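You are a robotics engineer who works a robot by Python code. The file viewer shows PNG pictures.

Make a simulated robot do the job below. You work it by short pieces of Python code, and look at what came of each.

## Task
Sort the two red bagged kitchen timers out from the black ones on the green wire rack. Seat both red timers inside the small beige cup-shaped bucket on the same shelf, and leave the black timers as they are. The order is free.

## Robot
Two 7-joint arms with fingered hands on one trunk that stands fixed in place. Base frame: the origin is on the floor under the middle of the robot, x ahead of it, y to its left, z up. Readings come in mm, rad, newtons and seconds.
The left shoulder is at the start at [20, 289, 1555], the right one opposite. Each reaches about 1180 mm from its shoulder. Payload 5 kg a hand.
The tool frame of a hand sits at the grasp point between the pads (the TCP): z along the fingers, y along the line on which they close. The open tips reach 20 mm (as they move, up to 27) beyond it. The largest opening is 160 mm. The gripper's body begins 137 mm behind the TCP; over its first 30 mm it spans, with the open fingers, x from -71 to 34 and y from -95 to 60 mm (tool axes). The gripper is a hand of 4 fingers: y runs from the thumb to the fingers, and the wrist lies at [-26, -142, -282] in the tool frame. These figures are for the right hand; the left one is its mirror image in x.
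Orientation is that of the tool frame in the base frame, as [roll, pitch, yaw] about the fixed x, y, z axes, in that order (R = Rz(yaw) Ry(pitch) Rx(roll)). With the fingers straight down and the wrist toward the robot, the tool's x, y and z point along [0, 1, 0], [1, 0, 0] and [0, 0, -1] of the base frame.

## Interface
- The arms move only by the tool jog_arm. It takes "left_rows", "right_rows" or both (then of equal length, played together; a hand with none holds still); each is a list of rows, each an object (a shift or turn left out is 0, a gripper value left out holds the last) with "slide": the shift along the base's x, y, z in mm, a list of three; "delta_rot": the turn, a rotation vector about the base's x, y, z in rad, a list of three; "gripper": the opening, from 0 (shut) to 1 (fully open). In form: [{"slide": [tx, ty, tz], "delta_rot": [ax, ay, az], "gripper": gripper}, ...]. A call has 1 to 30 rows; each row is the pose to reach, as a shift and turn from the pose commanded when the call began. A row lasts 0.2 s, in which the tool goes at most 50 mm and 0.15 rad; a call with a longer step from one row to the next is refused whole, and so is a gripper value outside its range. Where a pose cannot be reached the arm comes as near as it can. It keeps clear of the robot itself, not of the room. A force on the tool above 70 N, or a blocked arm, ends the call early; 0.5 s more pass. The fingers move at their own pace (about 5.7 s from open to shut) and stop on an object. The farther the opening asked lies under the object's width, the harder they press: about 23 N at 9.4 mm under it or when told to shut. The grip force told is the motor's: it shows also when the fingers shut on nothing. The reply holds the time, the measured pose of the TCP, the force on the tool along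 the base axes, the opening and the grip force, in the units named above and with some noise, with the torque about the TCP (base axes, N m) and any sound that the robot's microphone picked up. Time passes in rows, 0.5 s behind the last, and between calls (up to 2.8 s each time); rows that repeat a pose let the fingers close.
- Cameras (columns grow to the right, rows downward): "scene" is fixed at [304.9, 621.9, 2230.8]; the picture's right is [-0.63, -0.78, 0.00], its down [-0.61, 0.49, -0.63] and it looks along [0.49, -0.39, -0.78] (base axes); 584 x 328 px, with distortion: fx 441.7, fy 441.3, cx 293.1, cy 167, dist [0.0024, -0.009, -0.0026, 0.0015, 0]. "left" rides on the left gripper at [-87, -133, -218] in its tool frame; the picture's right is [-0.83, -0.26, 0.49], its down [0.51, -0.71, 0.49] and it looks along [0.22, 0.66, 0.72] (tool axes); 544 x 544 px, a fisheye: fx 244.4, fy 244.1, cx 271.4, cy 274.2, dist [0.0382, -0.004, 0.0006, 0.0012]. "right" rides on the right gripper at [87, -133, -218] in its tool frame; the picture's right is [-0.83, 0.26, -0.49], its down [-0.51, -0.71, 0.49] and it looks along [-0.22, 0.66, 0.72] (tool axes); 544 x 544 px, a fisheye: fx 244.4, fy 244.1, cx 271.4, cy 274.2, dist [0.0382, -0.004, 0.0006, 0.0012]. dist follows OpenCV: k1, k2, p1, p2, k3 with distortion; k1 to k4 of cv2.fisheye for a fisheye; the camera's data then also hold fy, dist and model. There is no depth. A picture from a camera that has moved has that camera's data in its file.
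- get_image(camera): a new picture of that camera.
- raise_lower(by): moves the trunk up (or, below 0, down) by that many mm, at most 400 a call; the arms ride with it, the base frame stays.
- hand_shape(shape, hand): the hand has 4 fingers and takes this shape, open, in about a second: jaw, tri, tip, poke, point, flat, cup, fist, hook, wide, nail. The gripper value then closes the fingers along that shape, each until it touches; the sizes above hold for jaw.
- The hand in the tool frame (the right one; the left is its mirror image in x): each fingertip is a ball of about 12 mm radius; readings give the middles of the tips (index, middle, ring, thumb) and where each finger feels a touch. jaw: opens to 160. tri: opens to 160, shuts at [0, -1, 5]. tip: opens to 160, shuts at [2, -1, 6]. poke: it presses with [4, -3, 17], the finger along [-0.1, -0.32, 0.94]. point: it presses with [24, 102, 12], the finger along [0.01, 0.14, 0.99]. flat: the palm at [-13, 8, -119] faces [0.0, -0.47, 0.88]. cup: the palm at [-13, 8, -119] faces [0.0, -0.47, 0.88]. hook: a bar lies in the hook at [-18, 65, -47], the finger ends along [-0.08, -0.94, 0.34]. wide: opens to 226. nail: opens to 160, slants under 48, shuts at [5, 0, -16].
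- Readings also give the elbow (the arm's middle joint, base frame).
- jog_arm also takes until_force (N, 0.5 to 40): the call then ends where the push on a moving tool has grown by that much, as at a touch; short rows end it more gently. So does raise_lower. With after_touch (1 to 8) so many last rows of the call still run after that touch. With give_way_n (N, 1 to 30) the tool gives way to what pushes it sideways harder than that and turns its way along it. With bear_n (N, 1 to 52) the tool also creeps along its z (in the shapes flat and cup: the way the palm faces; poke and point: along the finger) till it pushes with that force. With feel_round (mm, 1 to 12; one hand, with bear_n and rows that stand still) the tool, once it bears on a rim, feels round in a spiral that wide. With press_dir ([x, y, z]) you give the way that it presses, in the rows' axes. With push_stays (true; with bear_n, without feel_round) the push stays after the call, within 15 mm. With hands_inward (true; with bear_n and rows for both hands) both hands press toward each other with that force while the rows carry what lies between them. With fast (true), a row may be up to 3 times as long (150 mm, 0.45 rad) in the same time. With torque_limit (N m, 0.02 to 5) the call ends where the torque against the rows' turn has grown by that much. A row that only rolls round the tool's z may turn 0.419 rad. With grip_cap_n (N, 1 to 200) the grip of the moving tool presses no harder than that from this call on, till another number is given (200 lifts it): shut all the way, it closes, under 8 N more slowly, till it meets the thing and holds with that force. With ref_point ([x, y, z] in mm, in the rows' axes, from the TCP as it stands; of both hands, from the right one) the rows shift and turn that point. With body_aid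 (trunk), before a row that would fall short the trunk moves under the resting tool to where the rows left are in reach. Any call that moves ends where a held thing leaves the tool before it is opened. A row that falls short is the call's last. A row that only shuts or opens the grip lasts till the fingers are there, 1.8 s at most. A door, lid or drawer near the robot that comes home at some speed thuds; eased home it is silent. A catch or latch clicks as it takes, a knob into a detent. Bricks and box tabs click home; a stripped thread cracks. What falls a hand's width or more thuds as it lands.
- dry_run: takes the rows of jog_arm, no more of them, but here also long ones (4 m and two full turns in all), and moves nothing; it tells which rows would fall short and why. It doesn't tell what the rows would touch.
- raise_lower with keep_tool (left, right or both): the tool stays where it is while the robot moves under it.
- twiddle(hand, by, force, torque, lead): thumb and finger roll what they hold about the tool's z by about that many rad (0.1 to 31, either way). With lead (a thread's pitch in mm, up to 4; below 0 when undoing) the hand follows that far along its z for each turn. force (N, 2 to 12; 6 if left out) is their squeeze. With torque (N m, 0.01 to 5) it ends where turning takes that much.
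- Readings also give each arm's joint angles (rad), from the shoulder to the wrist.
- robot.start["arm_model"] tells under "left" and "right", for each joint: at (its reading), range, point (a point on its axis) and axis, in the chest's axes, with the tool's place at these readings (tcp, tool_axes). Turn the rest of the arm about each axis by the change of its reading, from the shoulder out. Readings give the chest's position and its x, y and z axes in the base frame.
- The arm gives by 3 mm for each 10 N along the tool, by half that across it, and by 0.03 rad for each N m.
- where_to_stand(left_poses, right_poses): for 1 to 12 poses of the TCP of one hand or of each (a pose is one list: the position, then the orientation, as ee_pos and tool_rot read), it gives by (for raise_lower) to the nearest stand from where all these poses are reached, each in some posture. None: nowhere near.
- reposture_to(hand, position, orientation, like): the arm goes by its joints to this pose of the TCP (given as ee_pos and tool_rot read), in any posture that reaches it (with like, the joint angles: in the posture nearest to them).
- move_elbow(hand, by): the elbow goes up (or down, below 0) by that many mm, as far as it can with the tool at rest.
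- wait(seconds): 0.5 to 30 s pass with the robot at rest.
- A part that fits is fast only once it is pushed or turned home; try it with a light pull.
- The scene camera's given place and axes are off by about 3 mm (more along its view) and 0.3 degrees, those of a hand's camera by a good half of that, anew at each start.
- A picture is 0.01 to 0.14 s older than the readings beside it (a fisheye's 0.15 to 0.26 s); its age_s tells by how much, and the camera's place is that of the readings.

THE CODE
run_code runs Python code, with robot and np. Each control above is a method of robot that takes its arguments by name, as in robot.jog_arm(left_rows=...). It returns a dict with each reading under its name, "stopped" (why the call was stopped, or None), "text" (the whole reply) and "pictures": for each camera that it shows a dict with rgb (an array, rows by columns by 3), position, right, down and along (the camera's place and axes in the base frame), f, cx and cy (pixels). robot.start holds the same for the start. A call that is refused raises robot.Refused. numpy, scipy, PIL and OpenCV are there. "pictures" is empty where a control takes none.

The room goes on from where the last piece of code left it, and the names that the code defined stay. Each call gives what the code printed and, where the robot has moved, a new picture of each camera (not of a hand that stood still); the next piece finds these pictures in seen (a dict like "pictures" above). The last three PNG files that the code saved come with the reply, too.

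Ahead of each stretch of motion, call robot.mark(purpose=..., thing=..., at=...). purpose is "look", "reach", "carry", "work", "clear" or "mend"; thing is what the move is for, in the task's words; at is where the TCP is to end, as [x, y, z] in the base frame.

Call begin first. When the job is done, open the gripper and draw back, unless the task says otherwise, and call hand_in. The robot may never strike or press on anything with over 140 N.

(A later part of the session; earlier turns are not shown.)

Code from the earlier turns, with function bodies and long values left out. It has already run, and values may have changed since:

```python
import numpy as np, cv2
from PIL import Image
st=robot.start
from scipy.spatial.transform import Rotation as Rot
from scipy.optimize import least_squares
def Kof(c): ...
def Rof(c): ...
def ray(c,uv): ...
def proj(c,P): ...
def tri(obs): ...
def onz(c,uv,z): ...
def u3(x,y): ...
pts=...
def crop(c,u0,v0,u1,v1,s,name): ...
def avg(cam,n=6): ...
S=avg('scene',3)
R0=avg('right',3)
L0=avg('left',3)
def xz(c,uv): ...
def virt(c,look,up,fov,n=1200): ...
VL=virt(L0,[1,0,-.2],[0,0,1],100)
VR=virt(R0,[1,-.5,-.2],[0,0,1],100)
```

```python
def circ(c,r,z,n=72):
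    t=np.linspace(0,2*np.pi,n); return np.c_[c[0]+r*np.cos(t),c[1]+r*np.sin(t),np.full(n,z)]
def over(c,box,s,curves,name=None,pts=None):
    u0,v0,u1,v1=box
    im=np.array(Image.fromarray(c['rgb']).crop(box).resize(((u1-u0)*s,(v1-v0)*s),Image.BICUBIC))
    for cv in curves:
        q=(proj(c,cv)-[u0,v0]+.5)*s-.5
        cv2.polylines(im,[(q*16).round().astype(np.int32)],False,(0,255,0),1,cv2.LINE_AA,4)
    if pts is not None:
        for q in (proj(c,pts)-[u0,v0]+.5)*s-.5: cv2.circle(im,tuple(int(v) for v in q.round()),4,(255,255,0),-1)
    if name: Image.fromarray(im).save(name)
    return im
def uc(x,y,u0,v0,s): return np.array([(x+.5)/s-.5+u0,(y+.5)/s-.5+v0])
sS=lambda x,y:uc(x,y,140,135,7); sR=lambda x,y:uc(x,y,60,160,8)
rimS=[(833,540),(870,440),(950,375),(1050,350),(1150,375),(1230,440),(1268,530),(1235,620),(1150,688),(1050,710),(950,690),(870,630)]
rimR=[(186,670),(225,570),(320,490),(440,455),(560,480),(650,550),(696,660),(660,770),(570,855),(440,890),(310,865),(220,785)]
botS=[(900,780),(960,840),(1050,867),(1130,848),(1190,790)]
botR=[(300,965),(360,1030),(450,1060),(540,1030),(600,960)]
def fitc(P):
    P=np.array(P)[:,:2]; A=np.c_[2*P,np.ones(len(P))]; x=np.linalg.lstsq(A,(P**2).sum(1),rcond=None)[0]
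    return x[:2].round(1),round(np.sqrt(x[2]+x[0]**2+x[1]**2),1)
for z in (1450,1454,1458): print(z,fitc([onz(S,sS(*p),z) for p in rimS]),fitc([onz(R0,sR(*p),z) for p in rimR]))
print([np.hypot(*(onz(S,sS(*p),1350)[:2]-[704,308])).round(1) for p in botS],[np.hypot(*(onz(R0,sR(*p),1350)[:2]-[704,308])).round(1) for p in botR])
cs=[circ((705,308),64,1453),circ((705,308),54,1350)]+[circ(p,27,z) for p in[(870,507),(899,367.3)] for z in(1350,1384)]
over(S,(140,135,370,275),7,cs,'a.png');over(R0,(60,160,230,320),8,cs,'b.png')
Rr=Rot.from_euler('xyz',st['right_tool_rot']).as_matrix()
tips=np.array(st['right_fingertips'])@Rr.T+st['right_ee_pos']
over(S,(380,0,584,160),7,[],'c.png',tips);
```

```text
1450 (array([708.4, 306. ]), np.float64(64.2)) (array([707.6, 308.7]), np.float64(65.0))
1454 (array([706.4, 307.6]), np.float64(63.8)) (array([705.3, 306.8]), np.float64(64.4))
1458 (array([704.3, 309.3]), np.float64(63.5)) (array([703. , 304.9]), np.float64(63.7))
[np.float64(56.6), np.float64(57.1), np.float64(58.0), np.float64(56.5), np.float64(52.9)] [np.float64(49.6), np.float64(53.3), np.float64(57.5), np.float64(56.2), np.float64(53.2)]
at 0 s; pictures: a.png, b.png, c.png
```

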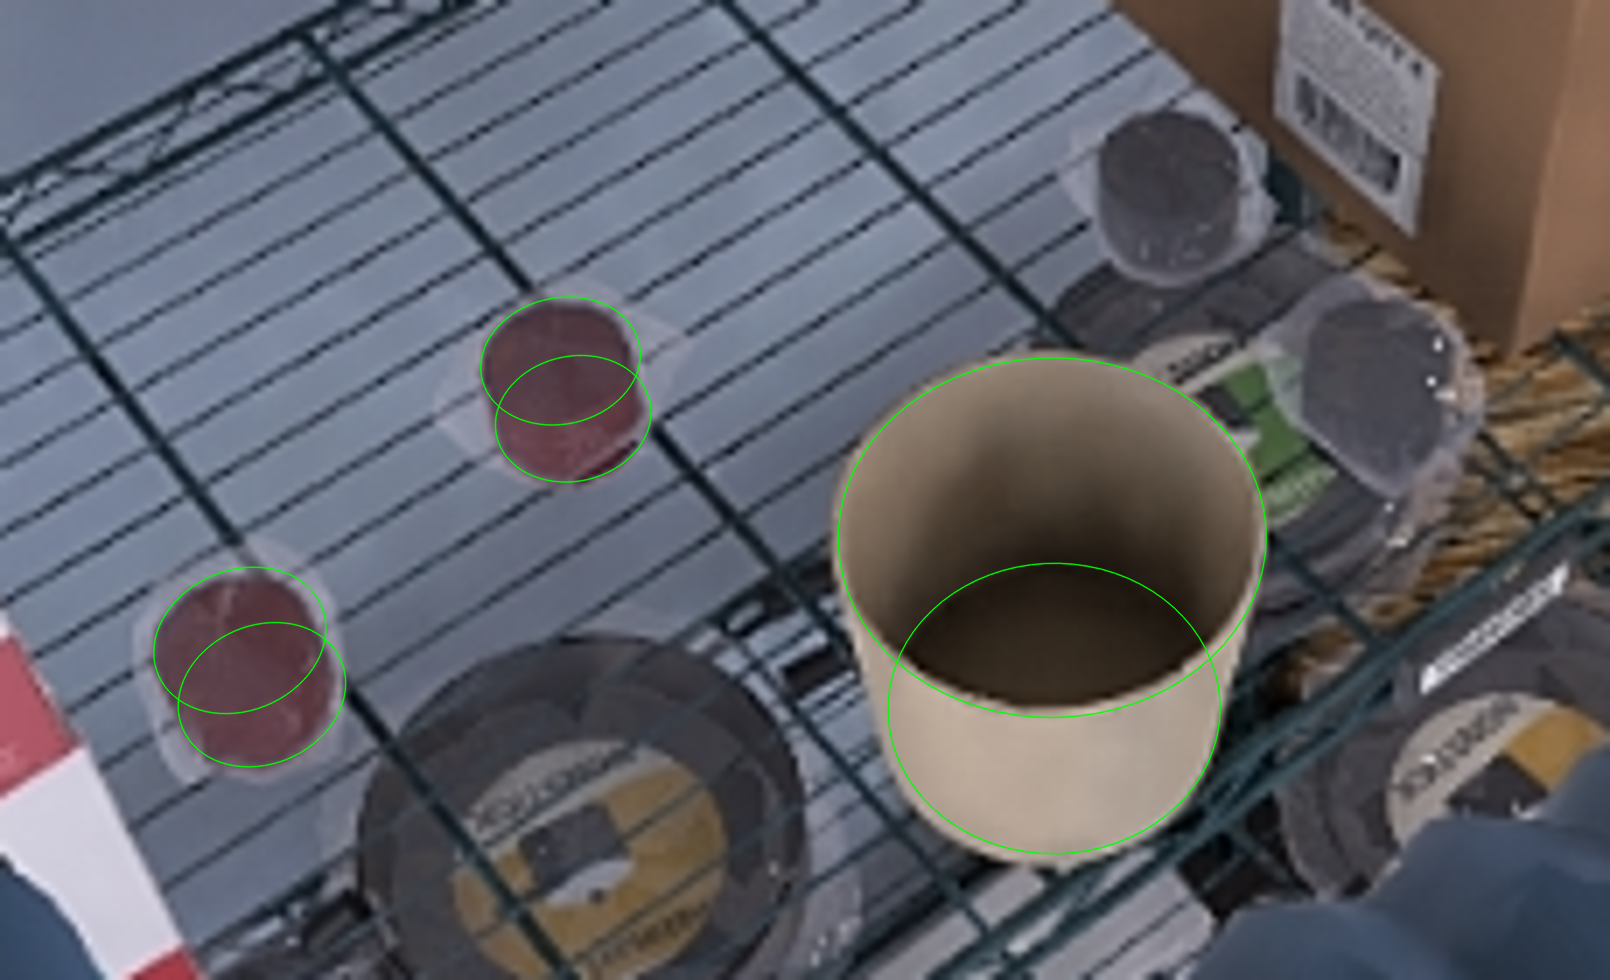

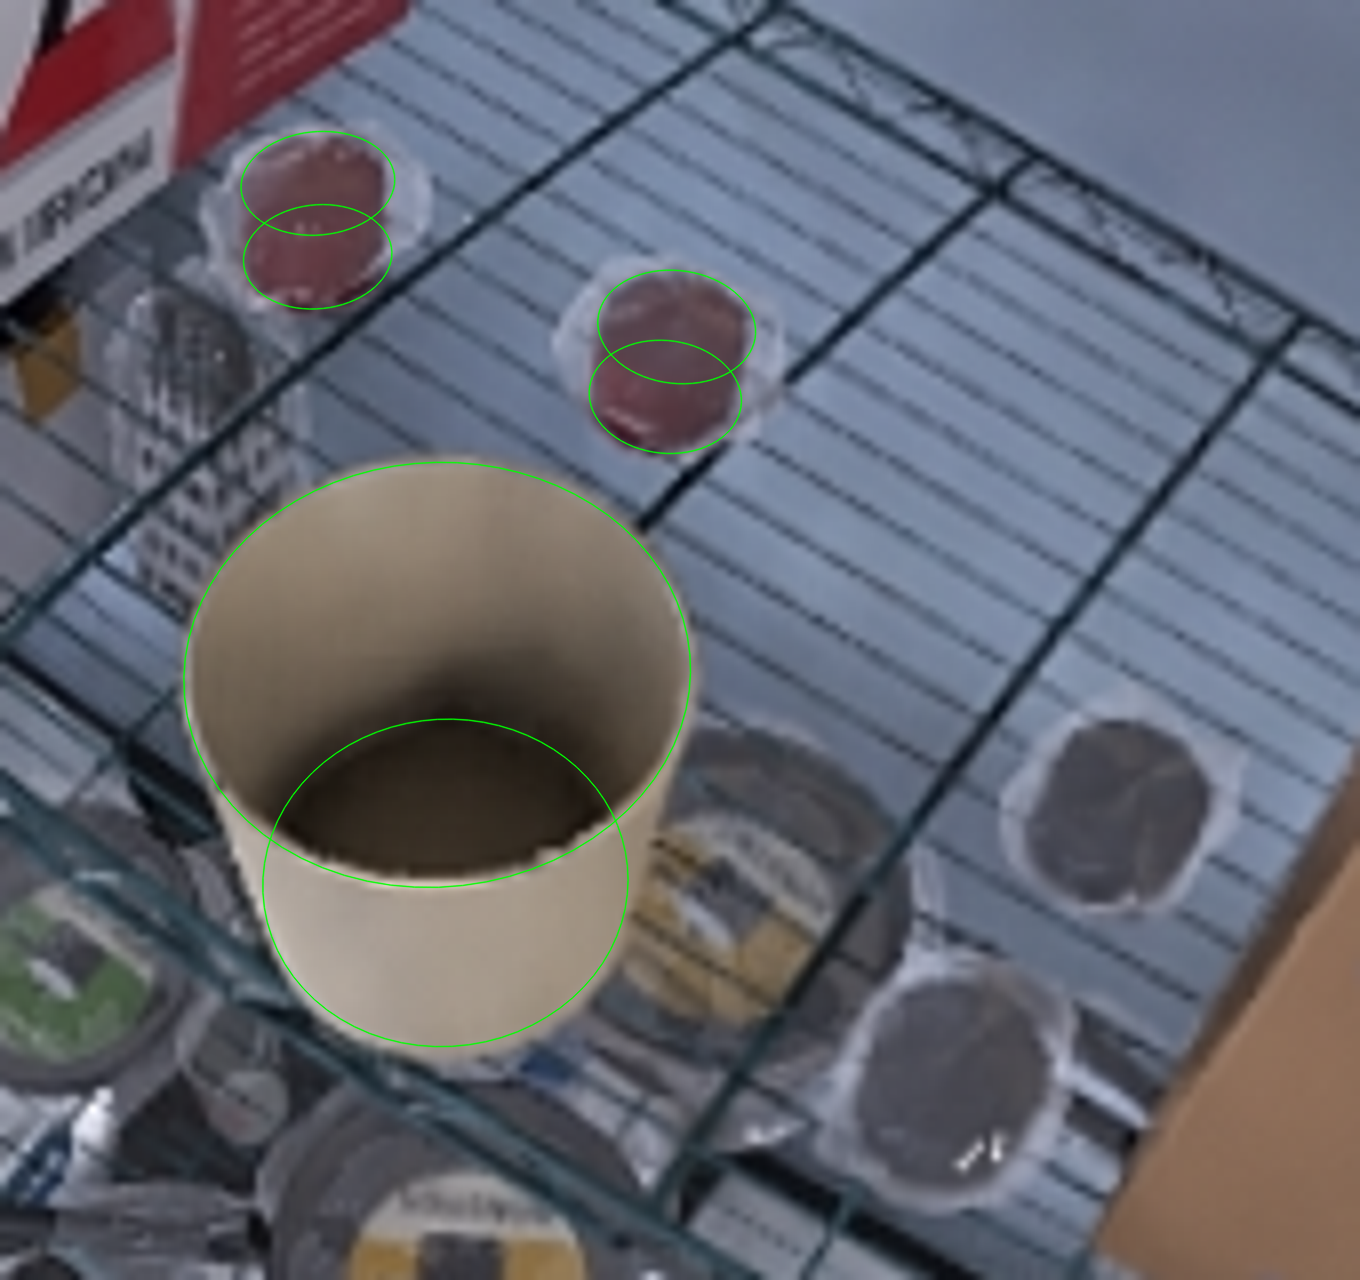

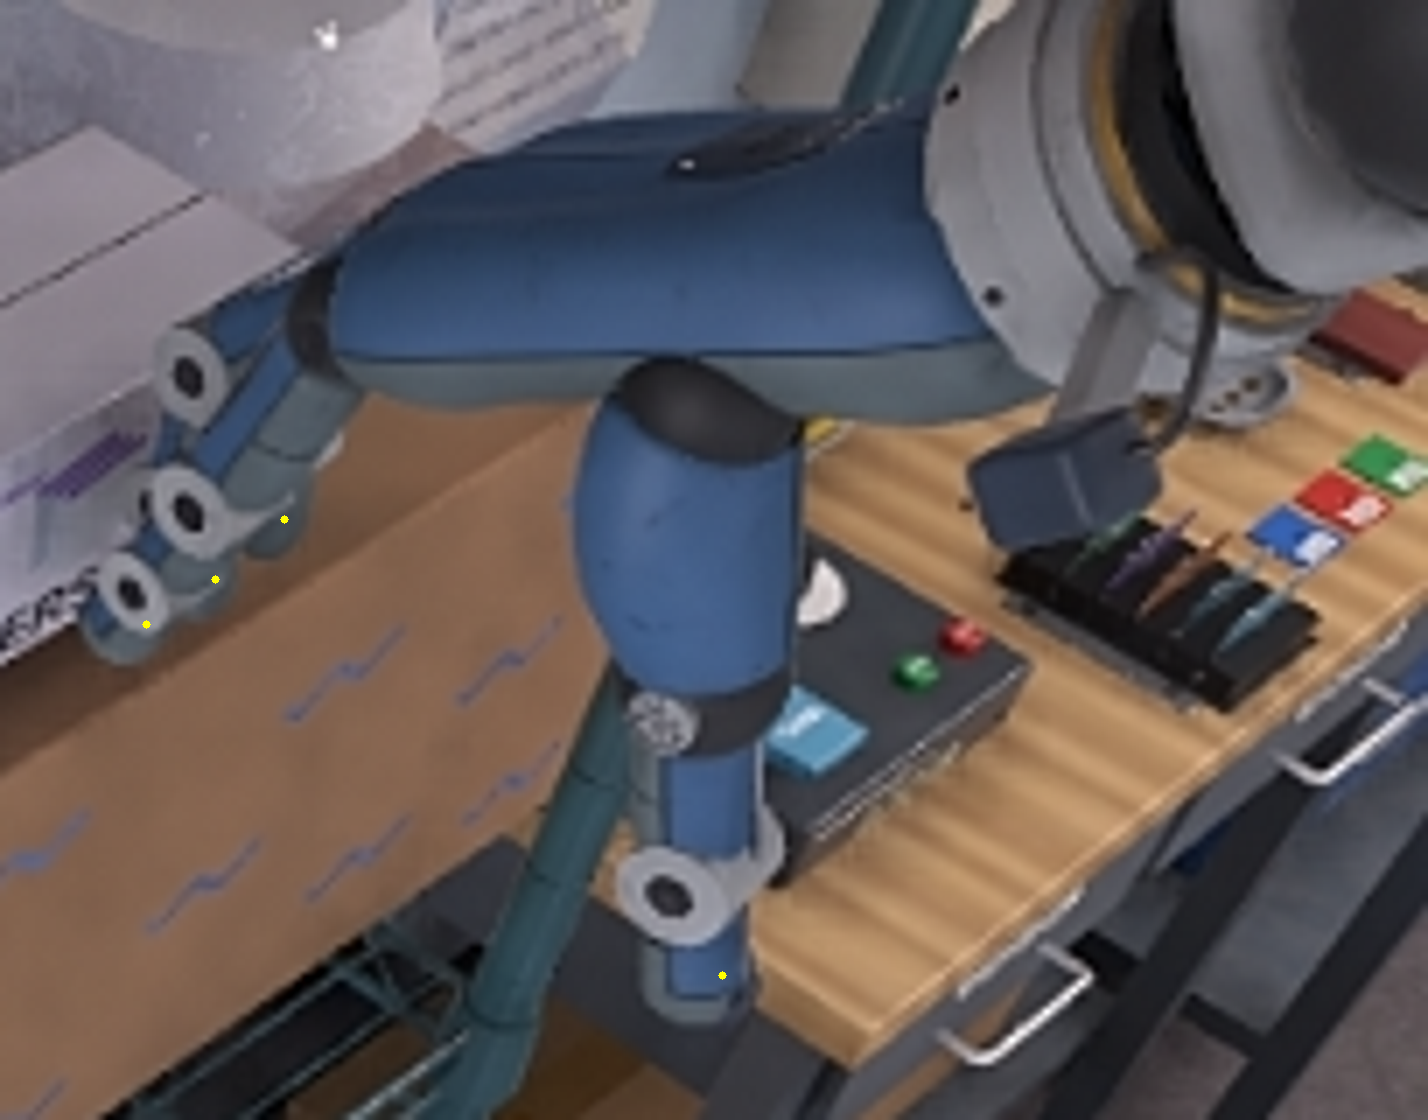

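```python
over(R0,(215,185,400,430),6,[],'a.png',tips)
Rl=Rot.from_euler('xyz',st['left_tool_rot']).as_matrix()
tipsL=np.array(st['left_fingertips'])@Rl.T+st['left_ee_pos']
over(L0,(143,185,328,430),6,[],'b.png',tipsL)
sC=lambda x,y:uc(x,y,380,0,7)
def tool(P): return ((np.array(P)-st['right_ee_pos'])@Rr).round(1)
for n,a,b in [('th IP',(668,893),(732,1165)),('th MCP',(662,722),(811,1055)),('ix PIP',(190,512),(882,717)),('ix DIP',(128,594),(848,762)),('th tip',(700,972),(728,1222)),('ix tip',(122,622),(838,797))]:
    P,e=tri([(S,sC(*a)),(R0,u3(*b))]);print(n,tool(P),e)
```

```text
th IP [ 18.  -80.6 -27.4] [array([0.6, 0.4]), array([ 0.3, -1.4])]
th MCP [ 26.8 -64.9 -78.5] [array([0.2, 0.2]), array([ 0.4, -0.7])]
ix PIP [ 28.5  74.8 -55.8] [array([ 0.1, -0.8]), array([-1.2,  0.7])]
ix DIP [ 20.8  93.1 -11.7] [array([-0. , -0.8]), array([-0.9,  0.7])]
th tip [  2.2 -90.5   3.5] [array([0.5, 0.2]), array([ 0.1, -1. ])]
ix tip [10.9 98.6 11.2] [array([0.1, 0.6]), array([ 0.7, -0.6])]
at 0 s; pictures: a.png, b.png
```

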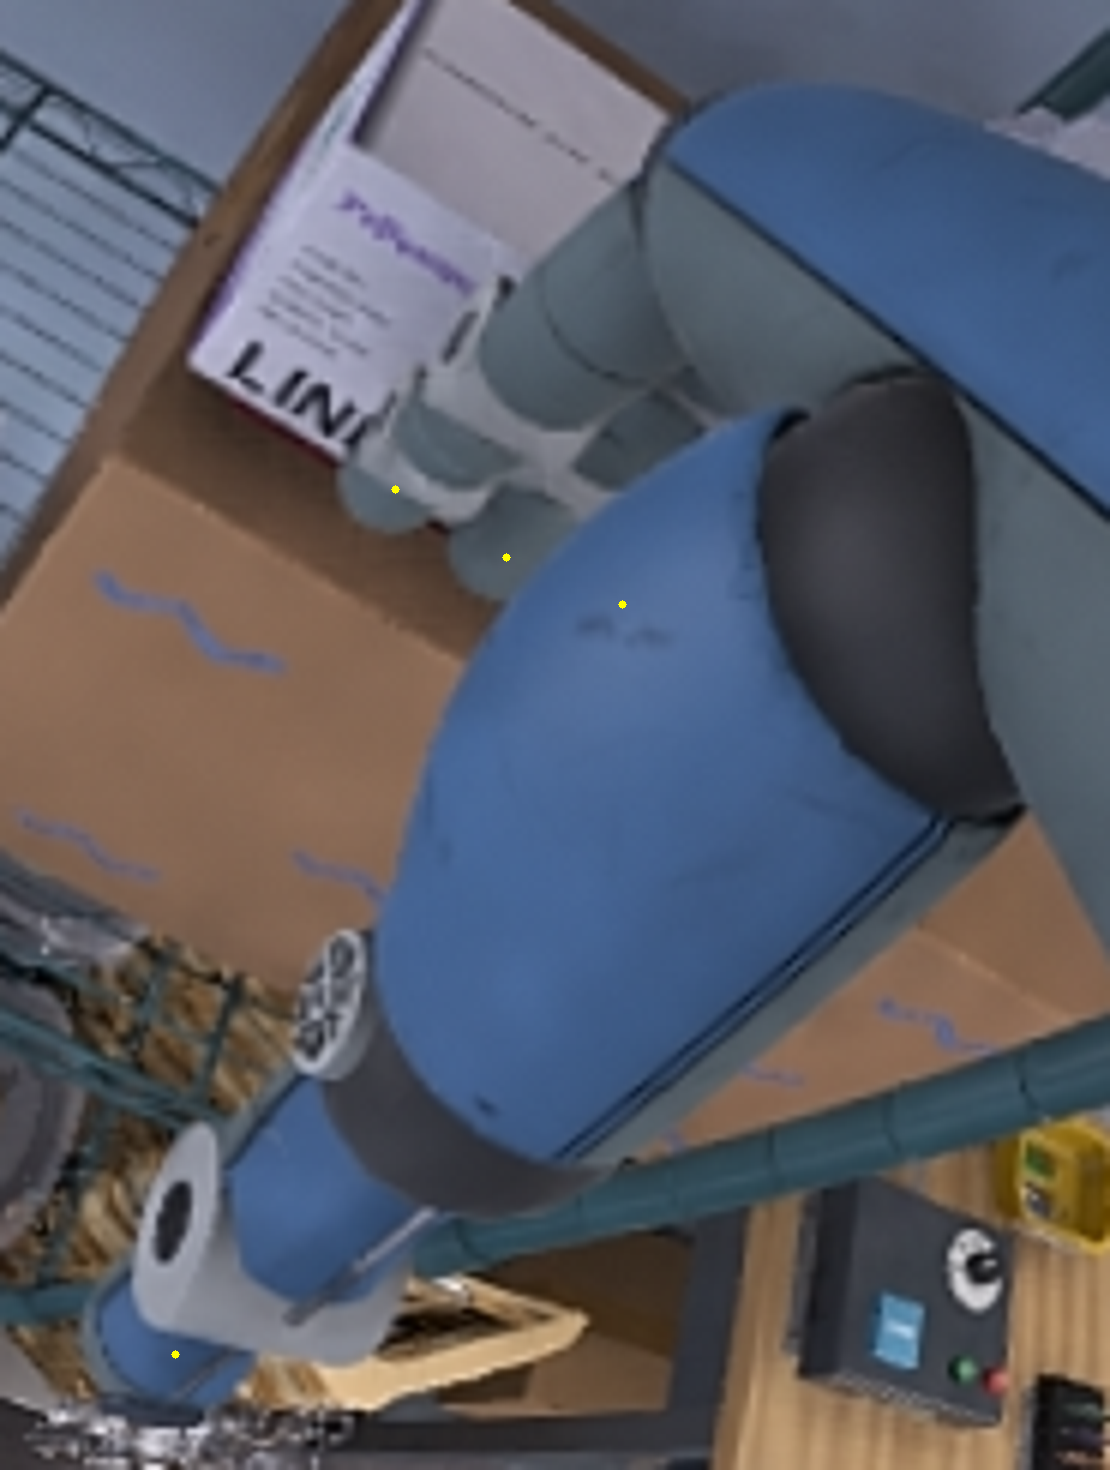

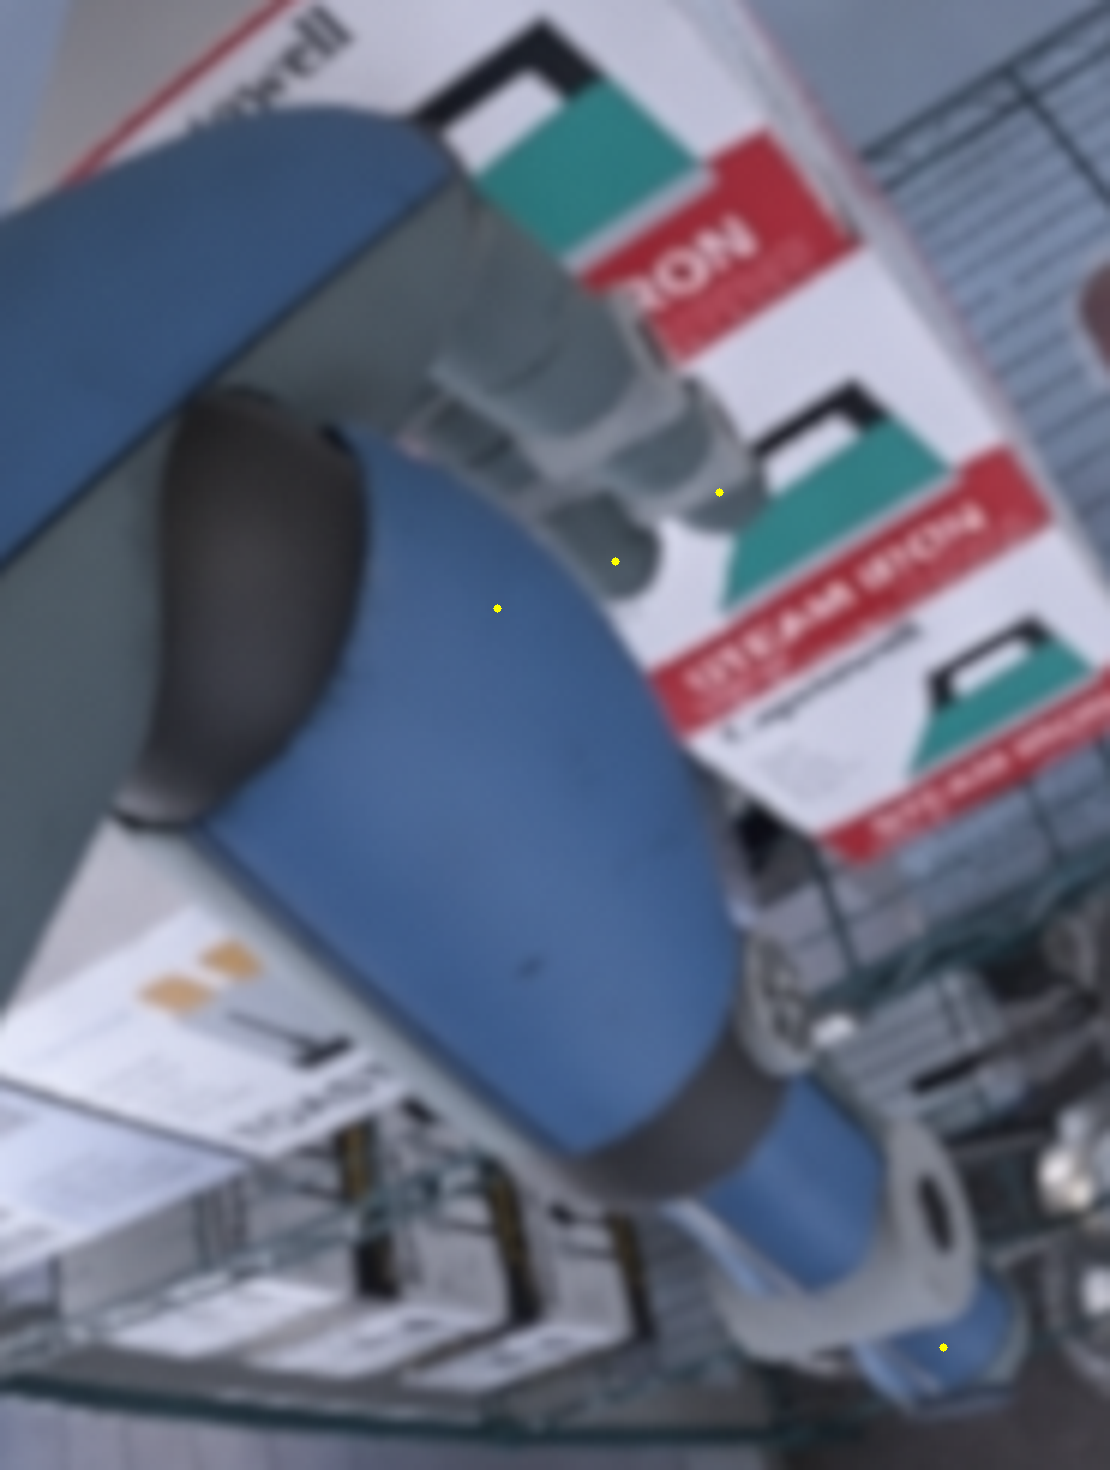

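```python
Rdown=np.array([[0,1,0],[1,0,0],[0,0,-1.]]).T
def Rt(lean=0,pitch=0,yaw=0):
    # lean>0: hand's top leans to -y ; pitch>0: fingers point forward
    return Rot.from_euler('z',yaw,degrees=True).as_matrix()@Rot.from_euler('y',-pitch,degrees=True).as_matrix()@Rot.from_euler('x',lean,degrees=True).as_matrix()@Rdown
print(Rt(15).round(2))
cmd={'p':np.array(st['left_ee_pos'],float),'R':Rdown.copy(),'g':1.0}
def bez(C,t):
    C=[np.array(c,float) for c in C]
    while len(C)>1: C=[a*(1-t)+b*t for a,b in zip(C,C[1:])]
    return C[0]
def plan(ctrl,R1=None,g1=None,n=20,gspan=(0,1)):
    C=[cmd['p']]+list(ctrl); ts=np.linspace(0,1,400); P=np.array([bez(C,t) for t in ts])
    s=np.r_[0,np.cumsum(np.linalg.norm(np.diff(P,axis=0),axis=1))]
    R1=cmd['R'] if R1 is None else R1; rv=Rot.from_matrix(R1@cmd['R'].T).as_rotvec(); out=[]
    for i in range(1,n+1):
        u=i/n; e=u*u*(3-2*u); p=bez(C,np.interp(e*s[-1],s,ts)) if s[-1]>1e-6 else C[-1]
        g=None if g1 is None else cmd['g']+(g1-cmd['g'])*np.clip((u-gspan[0])/(gspan[1]-gspan[0]),0,1)
        out.append((p,Rot.from_rotvec(rv*e).as_matrix()@cmd['R'],g))
    return out
def rows(pl):
    o=[]
    for p,R,g in pl:
        r={'slide':[float(v) for v in p-cmd['p']],'delta_rot':[float(v) for v in Rot.from_matrix(R@cmd['R'].T).as_rotvec()]}
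        if g is not None: r['gripper']=float(g)
        o.append(r)
    return o
def show(r):
    print('\n'.join(l for l in r['text'].split('\n') if not l.startswith('right_') and not l.startswith('chest axes')));print('stopped',r['stopped'])
def go(pl,**kw):
    global last
    last=r=robot.jog_arm(left_rows=rows(pl),**kw)
    if r['stopped'] is None: cmd['p'],cmd['R']=np.array(pl[-1][0],float),pl[-1][1]
    else: cmd['p'],cmd['R']=np.array(r['left_ee_pos'],float),Rot.from_euler('xyz',r['left_tool_rot']).as_matrix()
    if pl[-1][2] is not None: cmd['g']=pl[-1][2]
    show(r); return r
# rough sphere model of the left hand
def spheres(g):
    h=g*80+12
    return [((-5,h,5),13),((0,-h,5),13),((-13,72,-55),16),((-5,-70,-60),22),((20,25,-48),16),((55,25,-52),17),((62,48,-103),20),((-18,48,-108),21),((20,50,-103),20),
      ((50,0,-140),30),((-10,0,-140),30),((45,-50,-175),35),((-5,-50,-160),35),((26,-90,-215),58),((26,-142,-282),68),((-87,-133,-218),32)]
boxes={'iron':([693,579,1340],[1080,800,1785]),'carton':([710,-400,1340],[1070,93,1586]),'liner':([728,-200,1580],[900,92,1692]),'upper':([645,-500,1910],[1150,1200,2300]),'rhand':([490,-55,1630],[720,66,1860]),'rcam':([430,60,1835],[500,145,1910])}
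def clear(pl):
    best={}
    for i,(p,R,g) in enumerate(pl):
        for j,(c,r) in enumerate(spheres(cmd['g'] if g is None else g)):
            q=p+R@np.array(c,float)
            ds={k:np.linalg.norm(np.maximum(0,np.maximum(np.array(a)-q,q-np.array(b))))-r for k,(a,b) in boxes.items()}
            ds['bucket']=np.hypot(np.hypot(q[0]-705,q[1]-308)-63,max(0,q[2]-1456))-r
            for k,d in ds.items():
                if k not in best or d<best[k][0]: best[k]=(round(float(d),1),i,j)
    return best
RG=Rt(15)
pl=plan([(545,400,1650),(850,385,1580),(897,367,1440)],RG,0.58,n=24)
print(clear(pl)); print(max(np.linalg.norm(a[0]-b[0]) for a,b in zip(pl,pl[1:])))
print(robot.dry_run(left_rows=rows(pl))['text'])
for l in (15,18,20): print(l,clear([(np.array([870,507,1380.]),Rt(l),.55)]),clear([(np.array([705,308,1440.]),Rt(l),.35)]))
key=[(np.array(p,float),RG,None) for p in[(640,450,1620),(897,367,1440),(899,367,1378),(860,360,1510),(705,308,1510),(705,308,1420),(705,308,1500),(870,507,1450),(870,507,1378)]]
print(robot.dry_run(left_rows=rows(key))['text'])
```

```text
[[ 0.    1.    0.  ]
 [ 0.97  0.    0.26]
 [ 0.26  0.   -0.97]]
{'iron': (39.9, 8, 6), 'carton': (108.0, 23, 15), 'liner': (102.5, 23, 15), 'upper': (-4.1, 13, 14), 'rhand': (134.5, 23, 15), 'rcam': (144.8, 12, 15), 'bucket': (49.4, 18, 1)}
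35.436152705110544
every row is in reach
left fingertips at the last pose, as now bent (base frame): [[985.0, 356.0, 1435.0], [986.0, 385.0, 1442.0], [987.0, 412.0, 1455.0], [801.0, 366.0, 1440.0]]
15 {'iron': (15.3, 0, 5), 'carton': (241.5, 0, 15), 'liner': (242.8, 0, 15), 'upper': (182.9, 0, 14), 'rhand': (275.3, 0, 15), 'rcam': (358.1, 0, 14), 'bucket': (80.1, 0, 15)} {'iron': (214.3, 0, 5), 'carton': (130.4, 0, 15), 'liner': (141.3, 0, 15), 'upper': (139.7, 0, 14), 'rhand': (69.6, 0, 15), 'rcam': (107.1, 0, 14), 'bucket': (9.8, 0, 0)}
18 {'iron': (18.8, 0, 5), 'carton': (231.9, 0, 15), 'liner': (233.6, 0, 15), 'upper': (185.8, 0, 14), 'rhand': (267.6, 0, 15), 'rcam': (348.8, 0, 14), 'bucket': (72.5, 0, 15)} {'iron': (217.8, 0, 5), 'carton': (124.3, 0, 15), 'liner': (135.1, 0, 10), 'upper': (142.4, 0, 14), 'rhand': (60.4, 0, 15), 'rcam': (99.9, 0, 14), 'bucket': (9.9, 0, 0)}
20 {'iron': (21.1, 0, 5), 'carton': (225.7, 0, 15), 'liner': (227.9, 0, 15), 'upper': (188.1, 0, 14), 'rhand': (262.9, 0, 15), 'rcam': (342.9, 0, 14), 'bucket': (67.6, 0, 15)} {'iron': (220.1, 0, 5), 'carton': (120.8, 0, 15), 'liner': (130.8, 0, 10), 'upper': (144.6, 0, 14), 'rhand': (55.0, 0, 15), 'rcam': (96.1, 0, 14), 'bucket': (9.9, 0, 0)}
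every row is in reach
left fingertips at the last pose, as now bent (base frame): [[958.0, 496.0, 1373.0], [959.0, 525.0, 1380.0], [960.0, 552.0, 1393.0], [774.0, 506.0, 1378.0]]
at 0 s; pictures: scene
```

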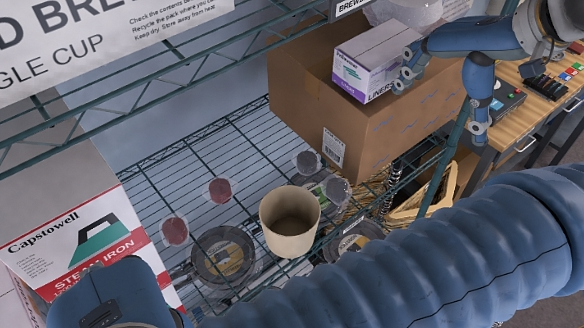

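```python
SH=np.array([25,289,1555.])
def fore(pl):
    b=1e9
    for p,R,g in pl:
        w=p+R@np.array([26,-142,-282.]);d=np.linalg.norm(w-SH);u=(w-SH)/d;a=(449**2-414**2+d*d)/2/d;r=np.sqrt(449**2-a*a)
        up=np.array([0,0,1.])-u*u[2];up/=np.linalg.norm(up);e=SH+a*u+r*up
        for t in np.linspace(0,1,12):
            q=e+(w-e)*t;b=min(b,np.hypot(max(0,645-q[0]),max(0,1910-q[2]))-75)
    return round(b,1)
for c in ([(510,400,1510),(830,430,1550),(897,367,1440)],[(520,420,1500),(820,450,1530),(897,367,1440)],[(520,410,1520),(780,450,1510),(897,367,1440)]):
    pl=plan(c,RG,0.58,n=24);print(clear(pl),fore(pl))
```

```text
{'iron': (47.0, 9, 6), 'carton': (108.0, 23, 15), 'liner': (102.5, 23, 15), 'upper': (48.1, 14, 14), 'rhand': (134.5, 23, 15), 'rcam': (173.1, 12, 15), 'bucket': (40.7, 17, 1)} 38.5
{'iron': (35.9, 9, 6), 'carton': (108.0, 23, 15), 'liner': (102.5, 23, 15), 'upper': (59.4, 14, 14), 'rhand': (134.5, 23, 15), 'rcam': (191.4, 12, 15), 'bucket': (42.6, 17, 1)} 47.3
{'iron': (44.6, 9, 6), 'carton': (108.0, 23, 15), 'liner': (102.5, 23, 15), 'upper': (68.3, 14, 14), 'rhand': (134.5, 23, 15), 'rcam': (186.0, 12, 15), 'bucket': (33.7, 17, 1)} 56.2
at 0 s; pictures: none, as the robot has not moved
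```

```python
robot.mark(purpose='reach',thing='red bagged kitchen timer (first)',at=[899,367,1380])
r=robot.hand_shape(shape='tip',hand='left');show(r)
pl=plan([(520,410,1520),(780,450,1510),(897,367,1440)],RG,0.58,n=24)
r=go(pl)
```

```text
time: 0.9
left_ee_pos: [531.8, 640.2, 1668.6]
left_tool_rot: [-3.14, 0.001, 1.572]
left_wrist_force: [0.2, 0.0, 0.5]
left_torque: [-0.02, -0.03, -0.01]
left_finger_gap: 160.1
left_finger_force: 0.1
left_shape: tip
left_fingertips: [[-0.9, 92.2, 4.5], [15.6, -5.8, -65.7], [45.1, -11.6, -84.3], [0.1, -93.5, 2.9]]
left_joint angles: [2.578, -0.131, -1.375, 1.583, -1.927, 1.428, 1.749]
left_elbow: [262.1, 266.4, 1929.3]
trunk travel left (down, up): [-557.0, 133.0]
chest position: [9.1, 2.6, 1553.6]
stopped None
time: 7.0
left_ee_pos: [892.9, 364.2, 1443.5]
left_tool_rot: [3.137, -0.263, 1.575]
left_wrist_force: [0.0, -0.2, -0.3]
left_torque: [-0.01, 0.0, 0.0]
left_finger_gap: 93.0
left_finger_force: 0.1
left_shape: tip
left_fingertips: [[0.0, 58.3, 5.6], [16.3, -6.2, -73.9], [45.1, -11.1, -86.4], [0.8, -60.7, 5.2]]
left_joint angles: [2.267, -0.363, -0.674, 1.253, -2.239, 0.63, 2.487]
left_elbow: [365.2, 150.2, 1806.3]
left joints allow a turn about the tool's z of: [1.047, -0.175]
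trunk travel left (down, up): [-557.0, 133.0]
chest position: [12.1, 1.0, 1554.1]
stopped None
at 7 s; pictures: scene, left
```

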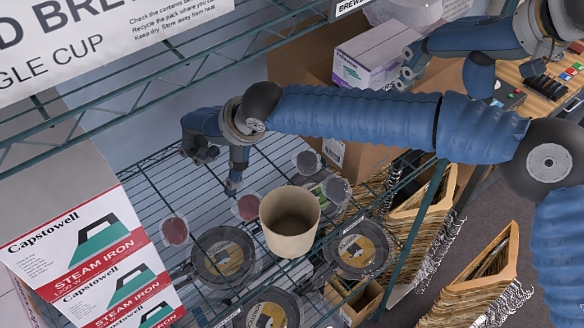

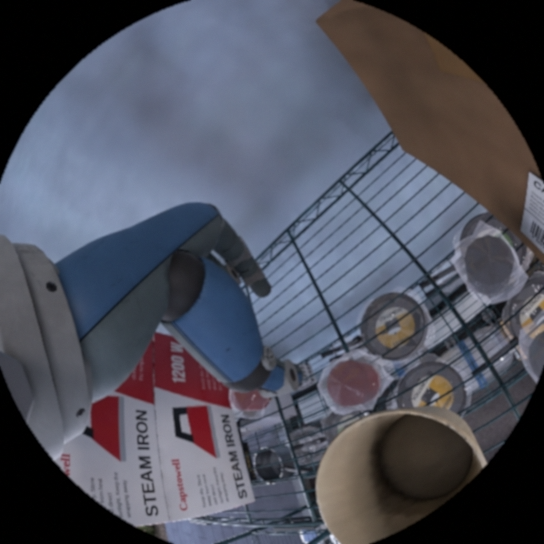

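```python
r=robot.get_image(camera='left');print(r['text'])
S1=avg('scene',3);R1=avg('right',3);L1=avg('left',3)
def tipsW(r): return np.array(r['left_fingertips'])@Rot.from_euler('xyz',r['left_tool_rot']).as_matrix().T+r['left_ee_pos']
tw=tipsW(last);print(tw.round(1))
over(L1,(190,190,520,544),4,cs,'a.png',tw);over(S1,(140,70,340,270),7,cs,'b.png',tw);over(R1,(0,60,300,360),4,cs,'c.png',tw);
```

```text
taken
[[ 951.2  365.8 1438.4]
 [ 886.4  360.7 1519.1]
 [ 881.3  385.3 1538.6]
 [ 832.2  366.1 1438.4]]
at 7 s; pictures: a.png, b.png, c.png
```

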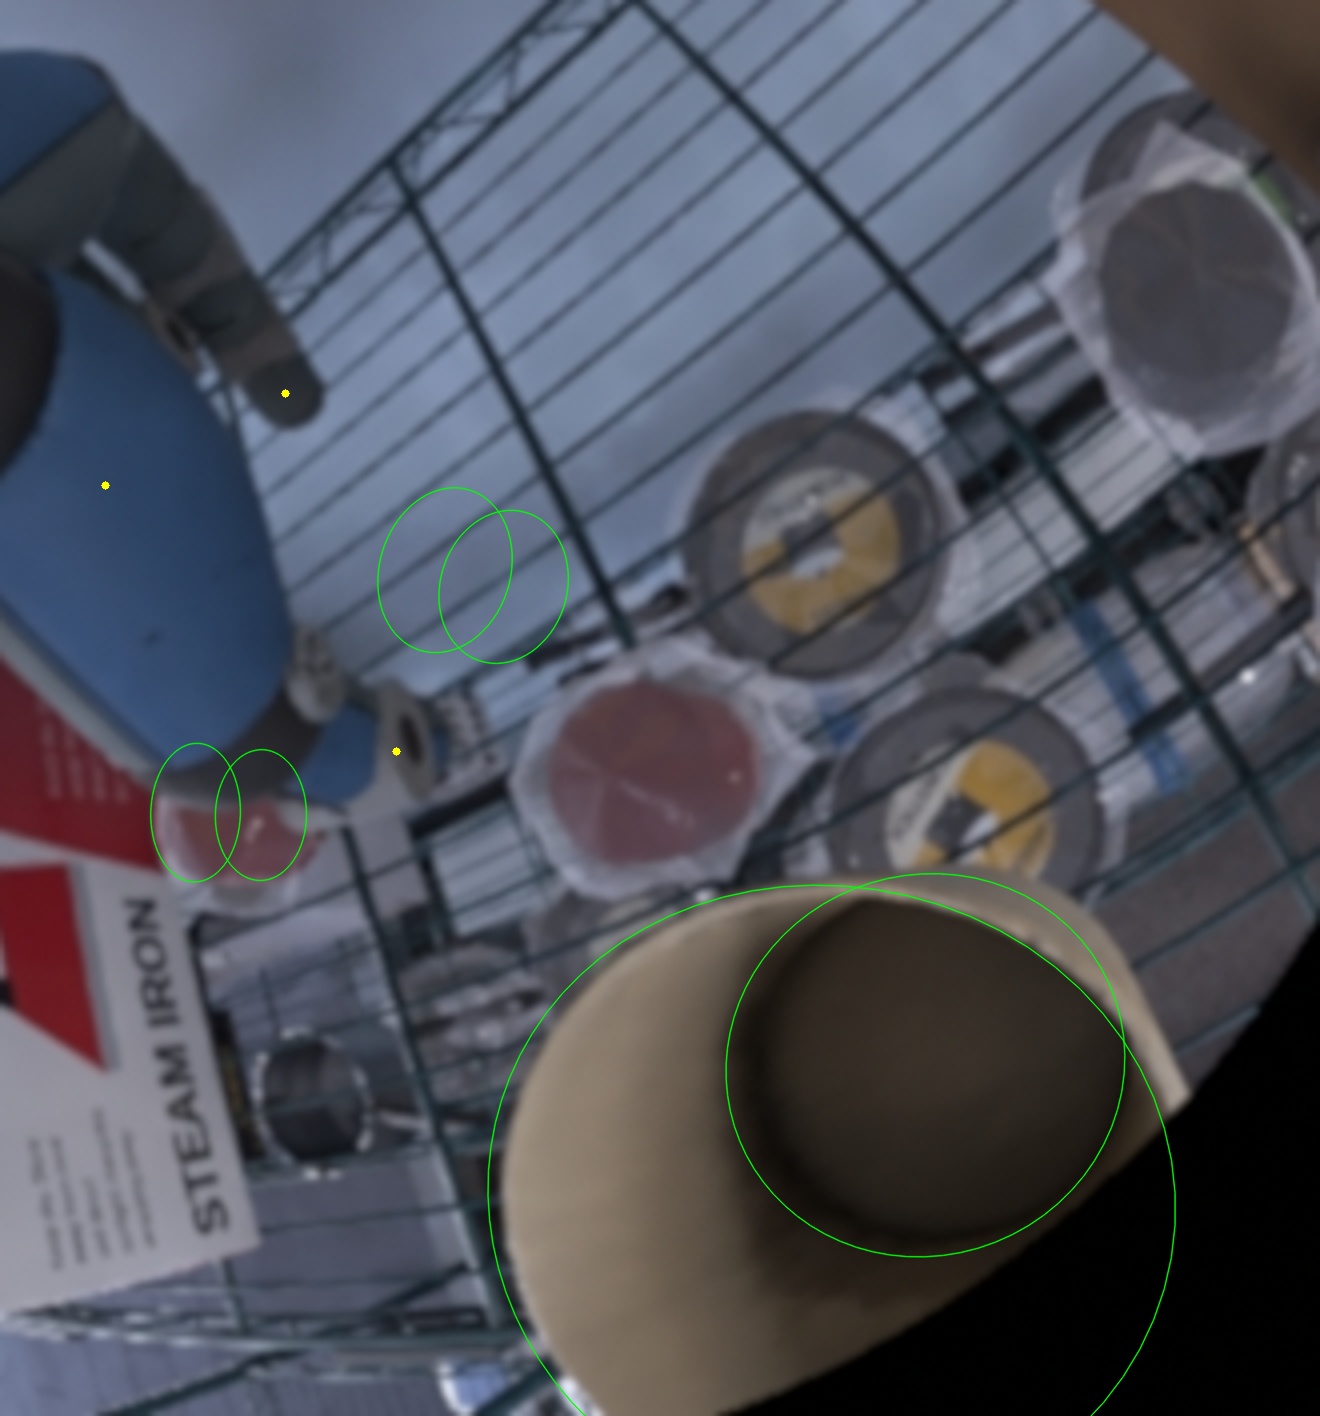

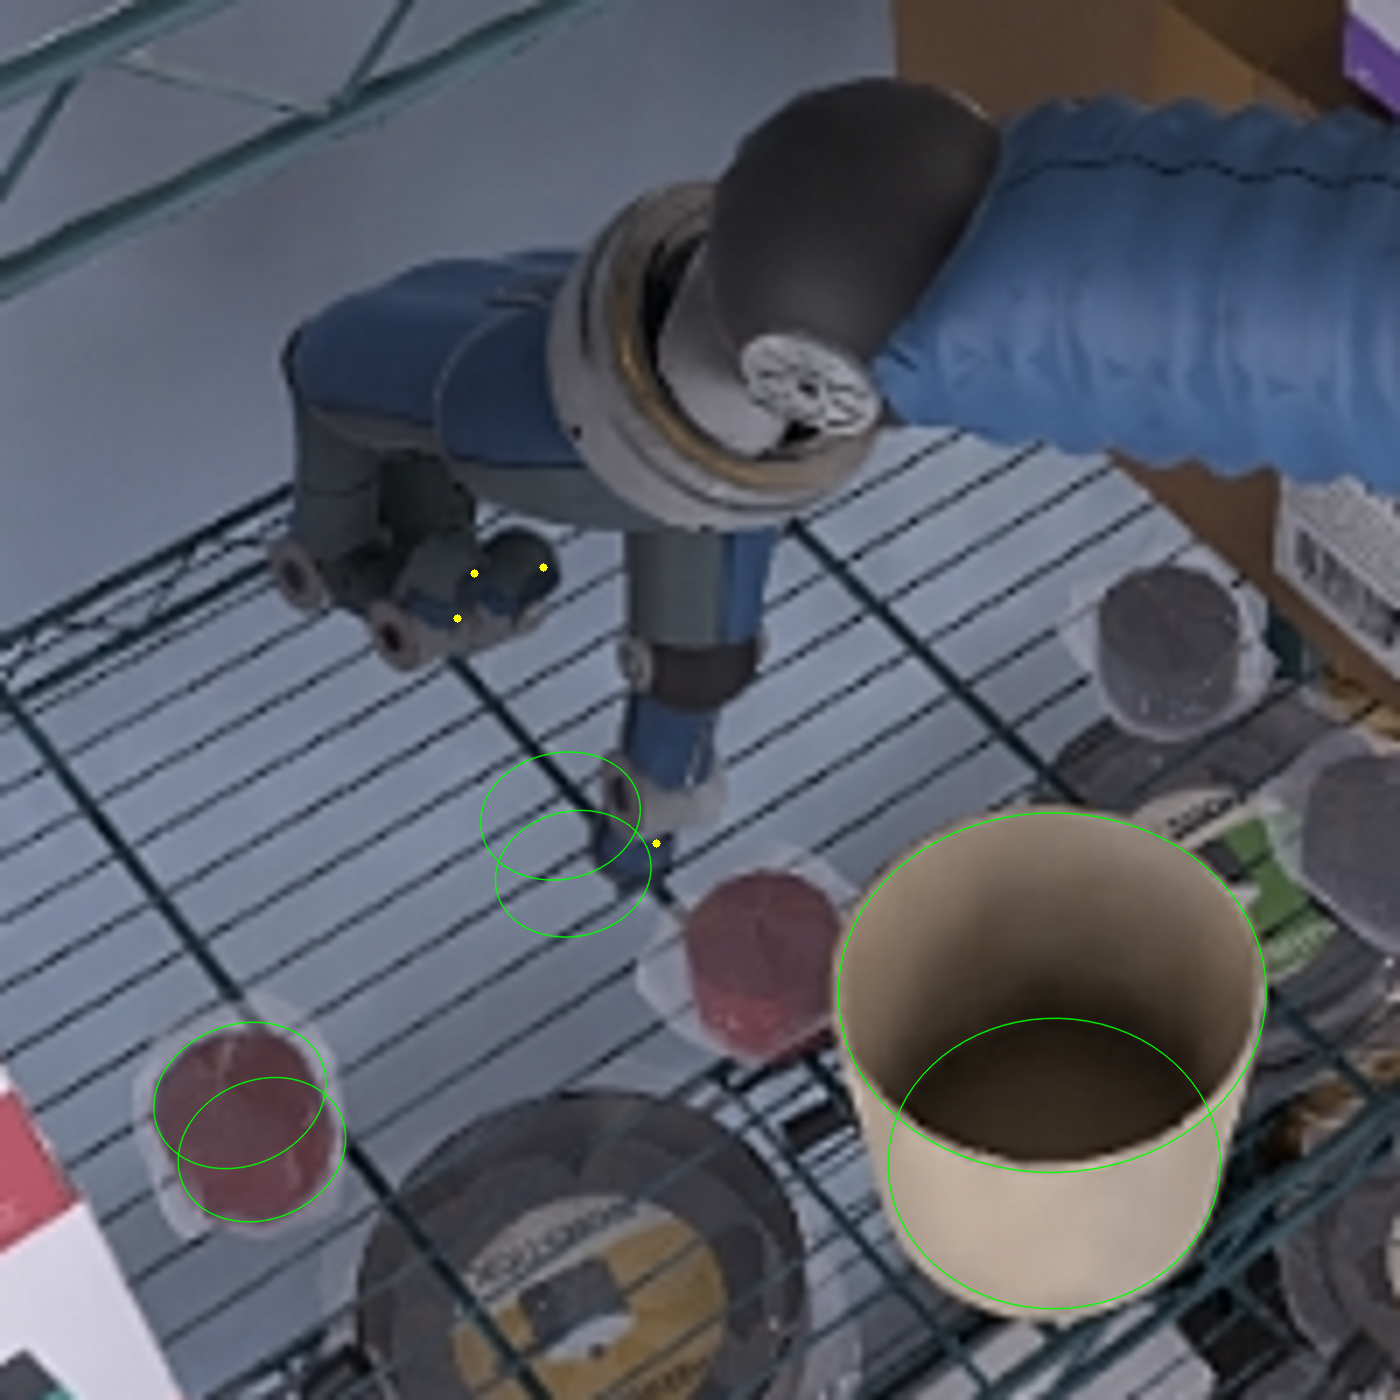

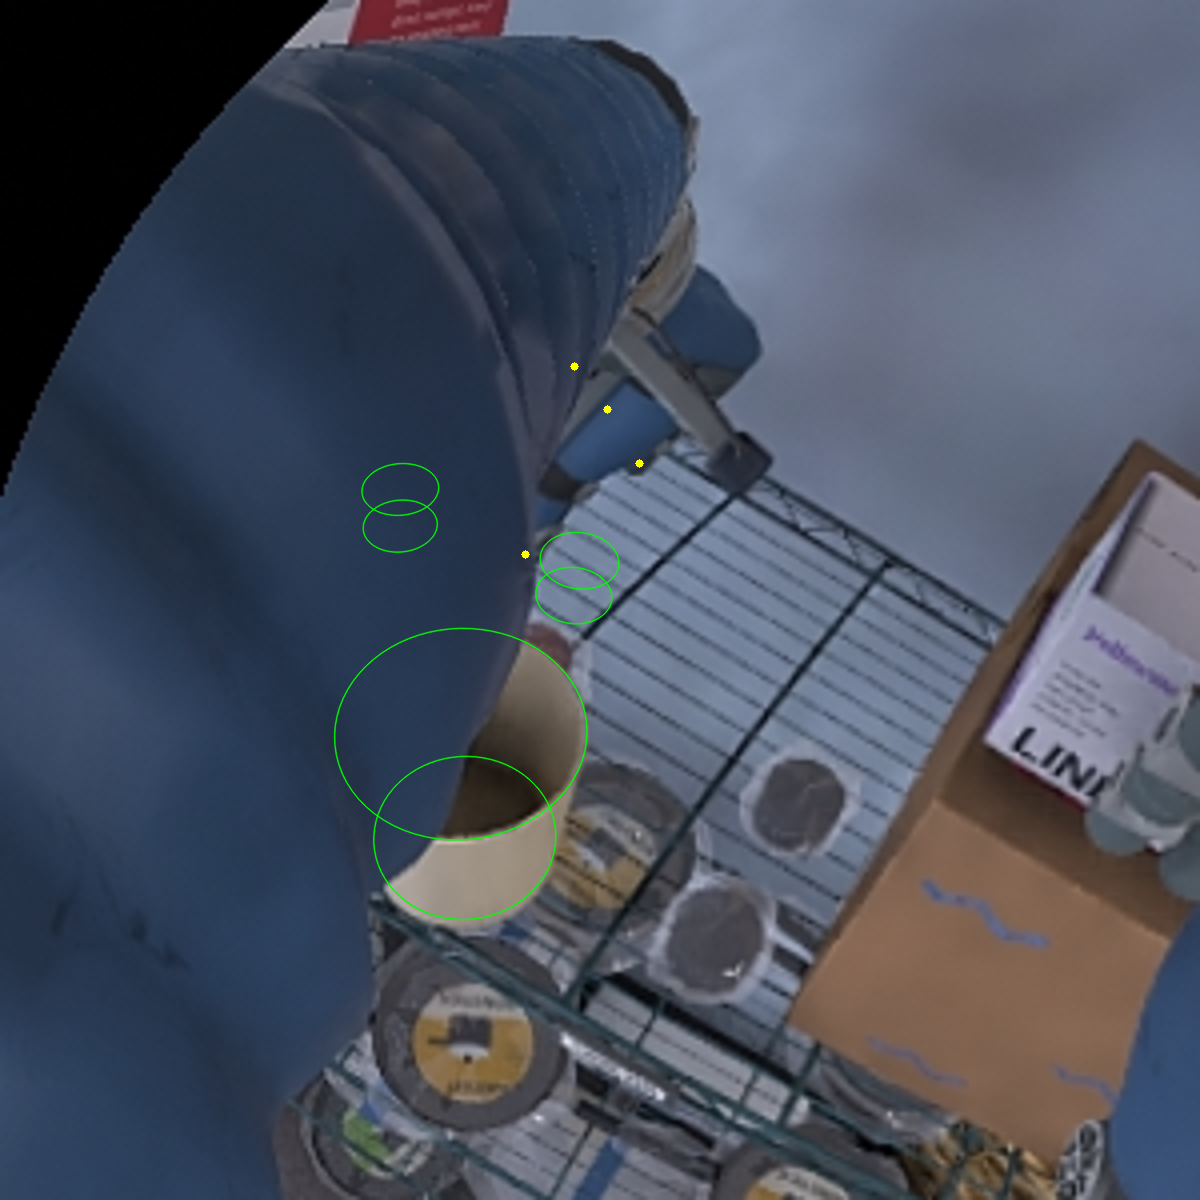

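```python
def redmask(c,uv,rad):
    a=cv2.GaussianBlur(c['rgb'].astype(np.float32),(0,0),0.6); d=a[...,0]-a[...,1]
    s=4;d=cv2.resize(d,None,fx=s,fy=s,interpolation=cv2.INTER_CUBIC)
    u,v=int(uv[0]*s+1.5),int(uv[1]*s+1.5); th=np.median(d[v-12:v+12,u-12:u+12])*.5-1
    yy,xx=np.mgrid[:d.shape[0],:d.shape[1]]; m=((d>th)&(np.hypot(xx-u,yy-v)<rad*s)).astype(np.uint8)
    n,l=cv2.connectedComponents(m); m=(l==l[v,u]).astype(np.uint8)
    ct=max(cv2.findContours(m,cv2.RETR_EXTERNAL,cv2.CHAIN_APPROX_NONE)[0],key=len)[:,0]
    return (ct[::4]+.5)/s-.5
def cylres(c,ct,x,y,r,z0,z1):
    h=cv2.convexHull(proj(c,np.r_[circ((x,y),r,z0,40),circ((x,y),r,z1,40)]).astype(np.float32))
    return np.array([cv2.pointPolygonTest(h,(float(p[0]),float(p[1])),True) for p in ct])
def fitcyl(obs,p0,free):
    p0=np.array(p0,float)
    def f(q):
        p=p0.copy();p[free]=p0[free]+q-100;return np.concatenate([cylres(c,ct,*p) for c,ct in obs])
    s=least_squares(f,np.full(len(free),100.),diff_step=1e-3,loss='soft_l1',f_scale=.5);p=p0.copy();p[free]=p0[free]+s.x-100
    return p.round(1),round(float(np.sqrt(np.mean(s.fun**2))),2)
uL=uc(653,772,190,190,4);uS=uc(765,965,140,70,7)
print(tri([(L1,uL),(S1,uS)]))
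oL=(L1,redmask(L1,uL,35));oS=(S1,redmask(S1,uS,15))
print('L',fitcyl([oL],[820,340,26,1350,1385],[0,1,2]));print('LS',fitcyl([oL,oS],[820,340,26,1350,1385],[0,1,2,3,4]))
for k,p in(('redA',(870,507)),('redB',(899,367))):
    ob=[(c,redmask(c,o[1],17)) for c,o in zip((S,R0,L0),pts[k])]
    print(k,fitcyl(ob,[*p,26,1350,1385],[0,1,2,3,4]),fitcyl(ob[1:],[*p,26,1350,1385],[0,1,2,3,4]))
rimL=[(503,1200),(520,1090),(580,990),(680,920),(800,892),(900,895),(1000,935),(1100,1025),(1160,1110),(530,1310),(590,1405)]
for z in (1450,1454,1458): print(z,fitc([onz(L1,uc(*p,190,190,4),z) for p in rimL]))
def tcp_from_cam(c):
    Rc=np.array([[-0.8338,-0.2598,0.4871],[0.5074,-0.708,0.4911],[0.2173,0.6566,0.7223]])
    R=Rof(c).T@Rof(L0)@Rl; off=Rl.T@(L0['position']-np.array([532,640.1,1668.4]))
    return (c['position']-R@off).round(1),Rot.from_matrix(R).as_euler('xyz').round(3)
print(tcp_from_cam(L1),tcp_from_cam(seen['left']),R1['position'],R0['position'])
L2=avg('left',2);print(fitcyl([(L2,redmask(L2,uL,35))],[820,340,26,1350,1385],[0,1,2]))
```

```text
(array([ 816.4,  340.2, 1360.9]), [array([-1.8, -1.2]), array([0.9, 0.5])])
L (array([ 812.1,  334.8,   24.3, 1350. , 1385. ]), 0.58)
LS (array([ 813.8,  338. ,   25.1, 1342.1, 1378.1]), 1.03)
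redA (array([ 869.9,  508.3,   24.6, 1347. , 1382.1]), 0.73) (array([ 865.3,  504.4,   23.2, 1352.1, 1387.3]), 0.31)
redB (array([ 898.6,  368.5,   25. , 1348.6, 1382.3]), 0.7) (array([ 894.7,  366. ,   23.7, 1352.9, 1386.2]), 0.4)
1450 (array([704.3, 307.7]), np.float64(63.0))
1454 (array([705.5, 305.8]), np.float64(61.6))
1458 (array([706.7, 304. ]), np.float64(60.2))
(array([ 891.6,  364.7, 1441.8]), array([ 3.138, -0.262,  1.575])) (array([ 891.6,  364.7, 1441.8]), array([ 3.138, -0.262,  1.575])) [ 467.6  112.  1869.1] [ 469.3  112.1 1867.8]
(array([ 812.1,  334.9,   24.3, 1350. , 1385. ]), 0.5)
at 7 s; pictures: none, as the robot has not moved
```

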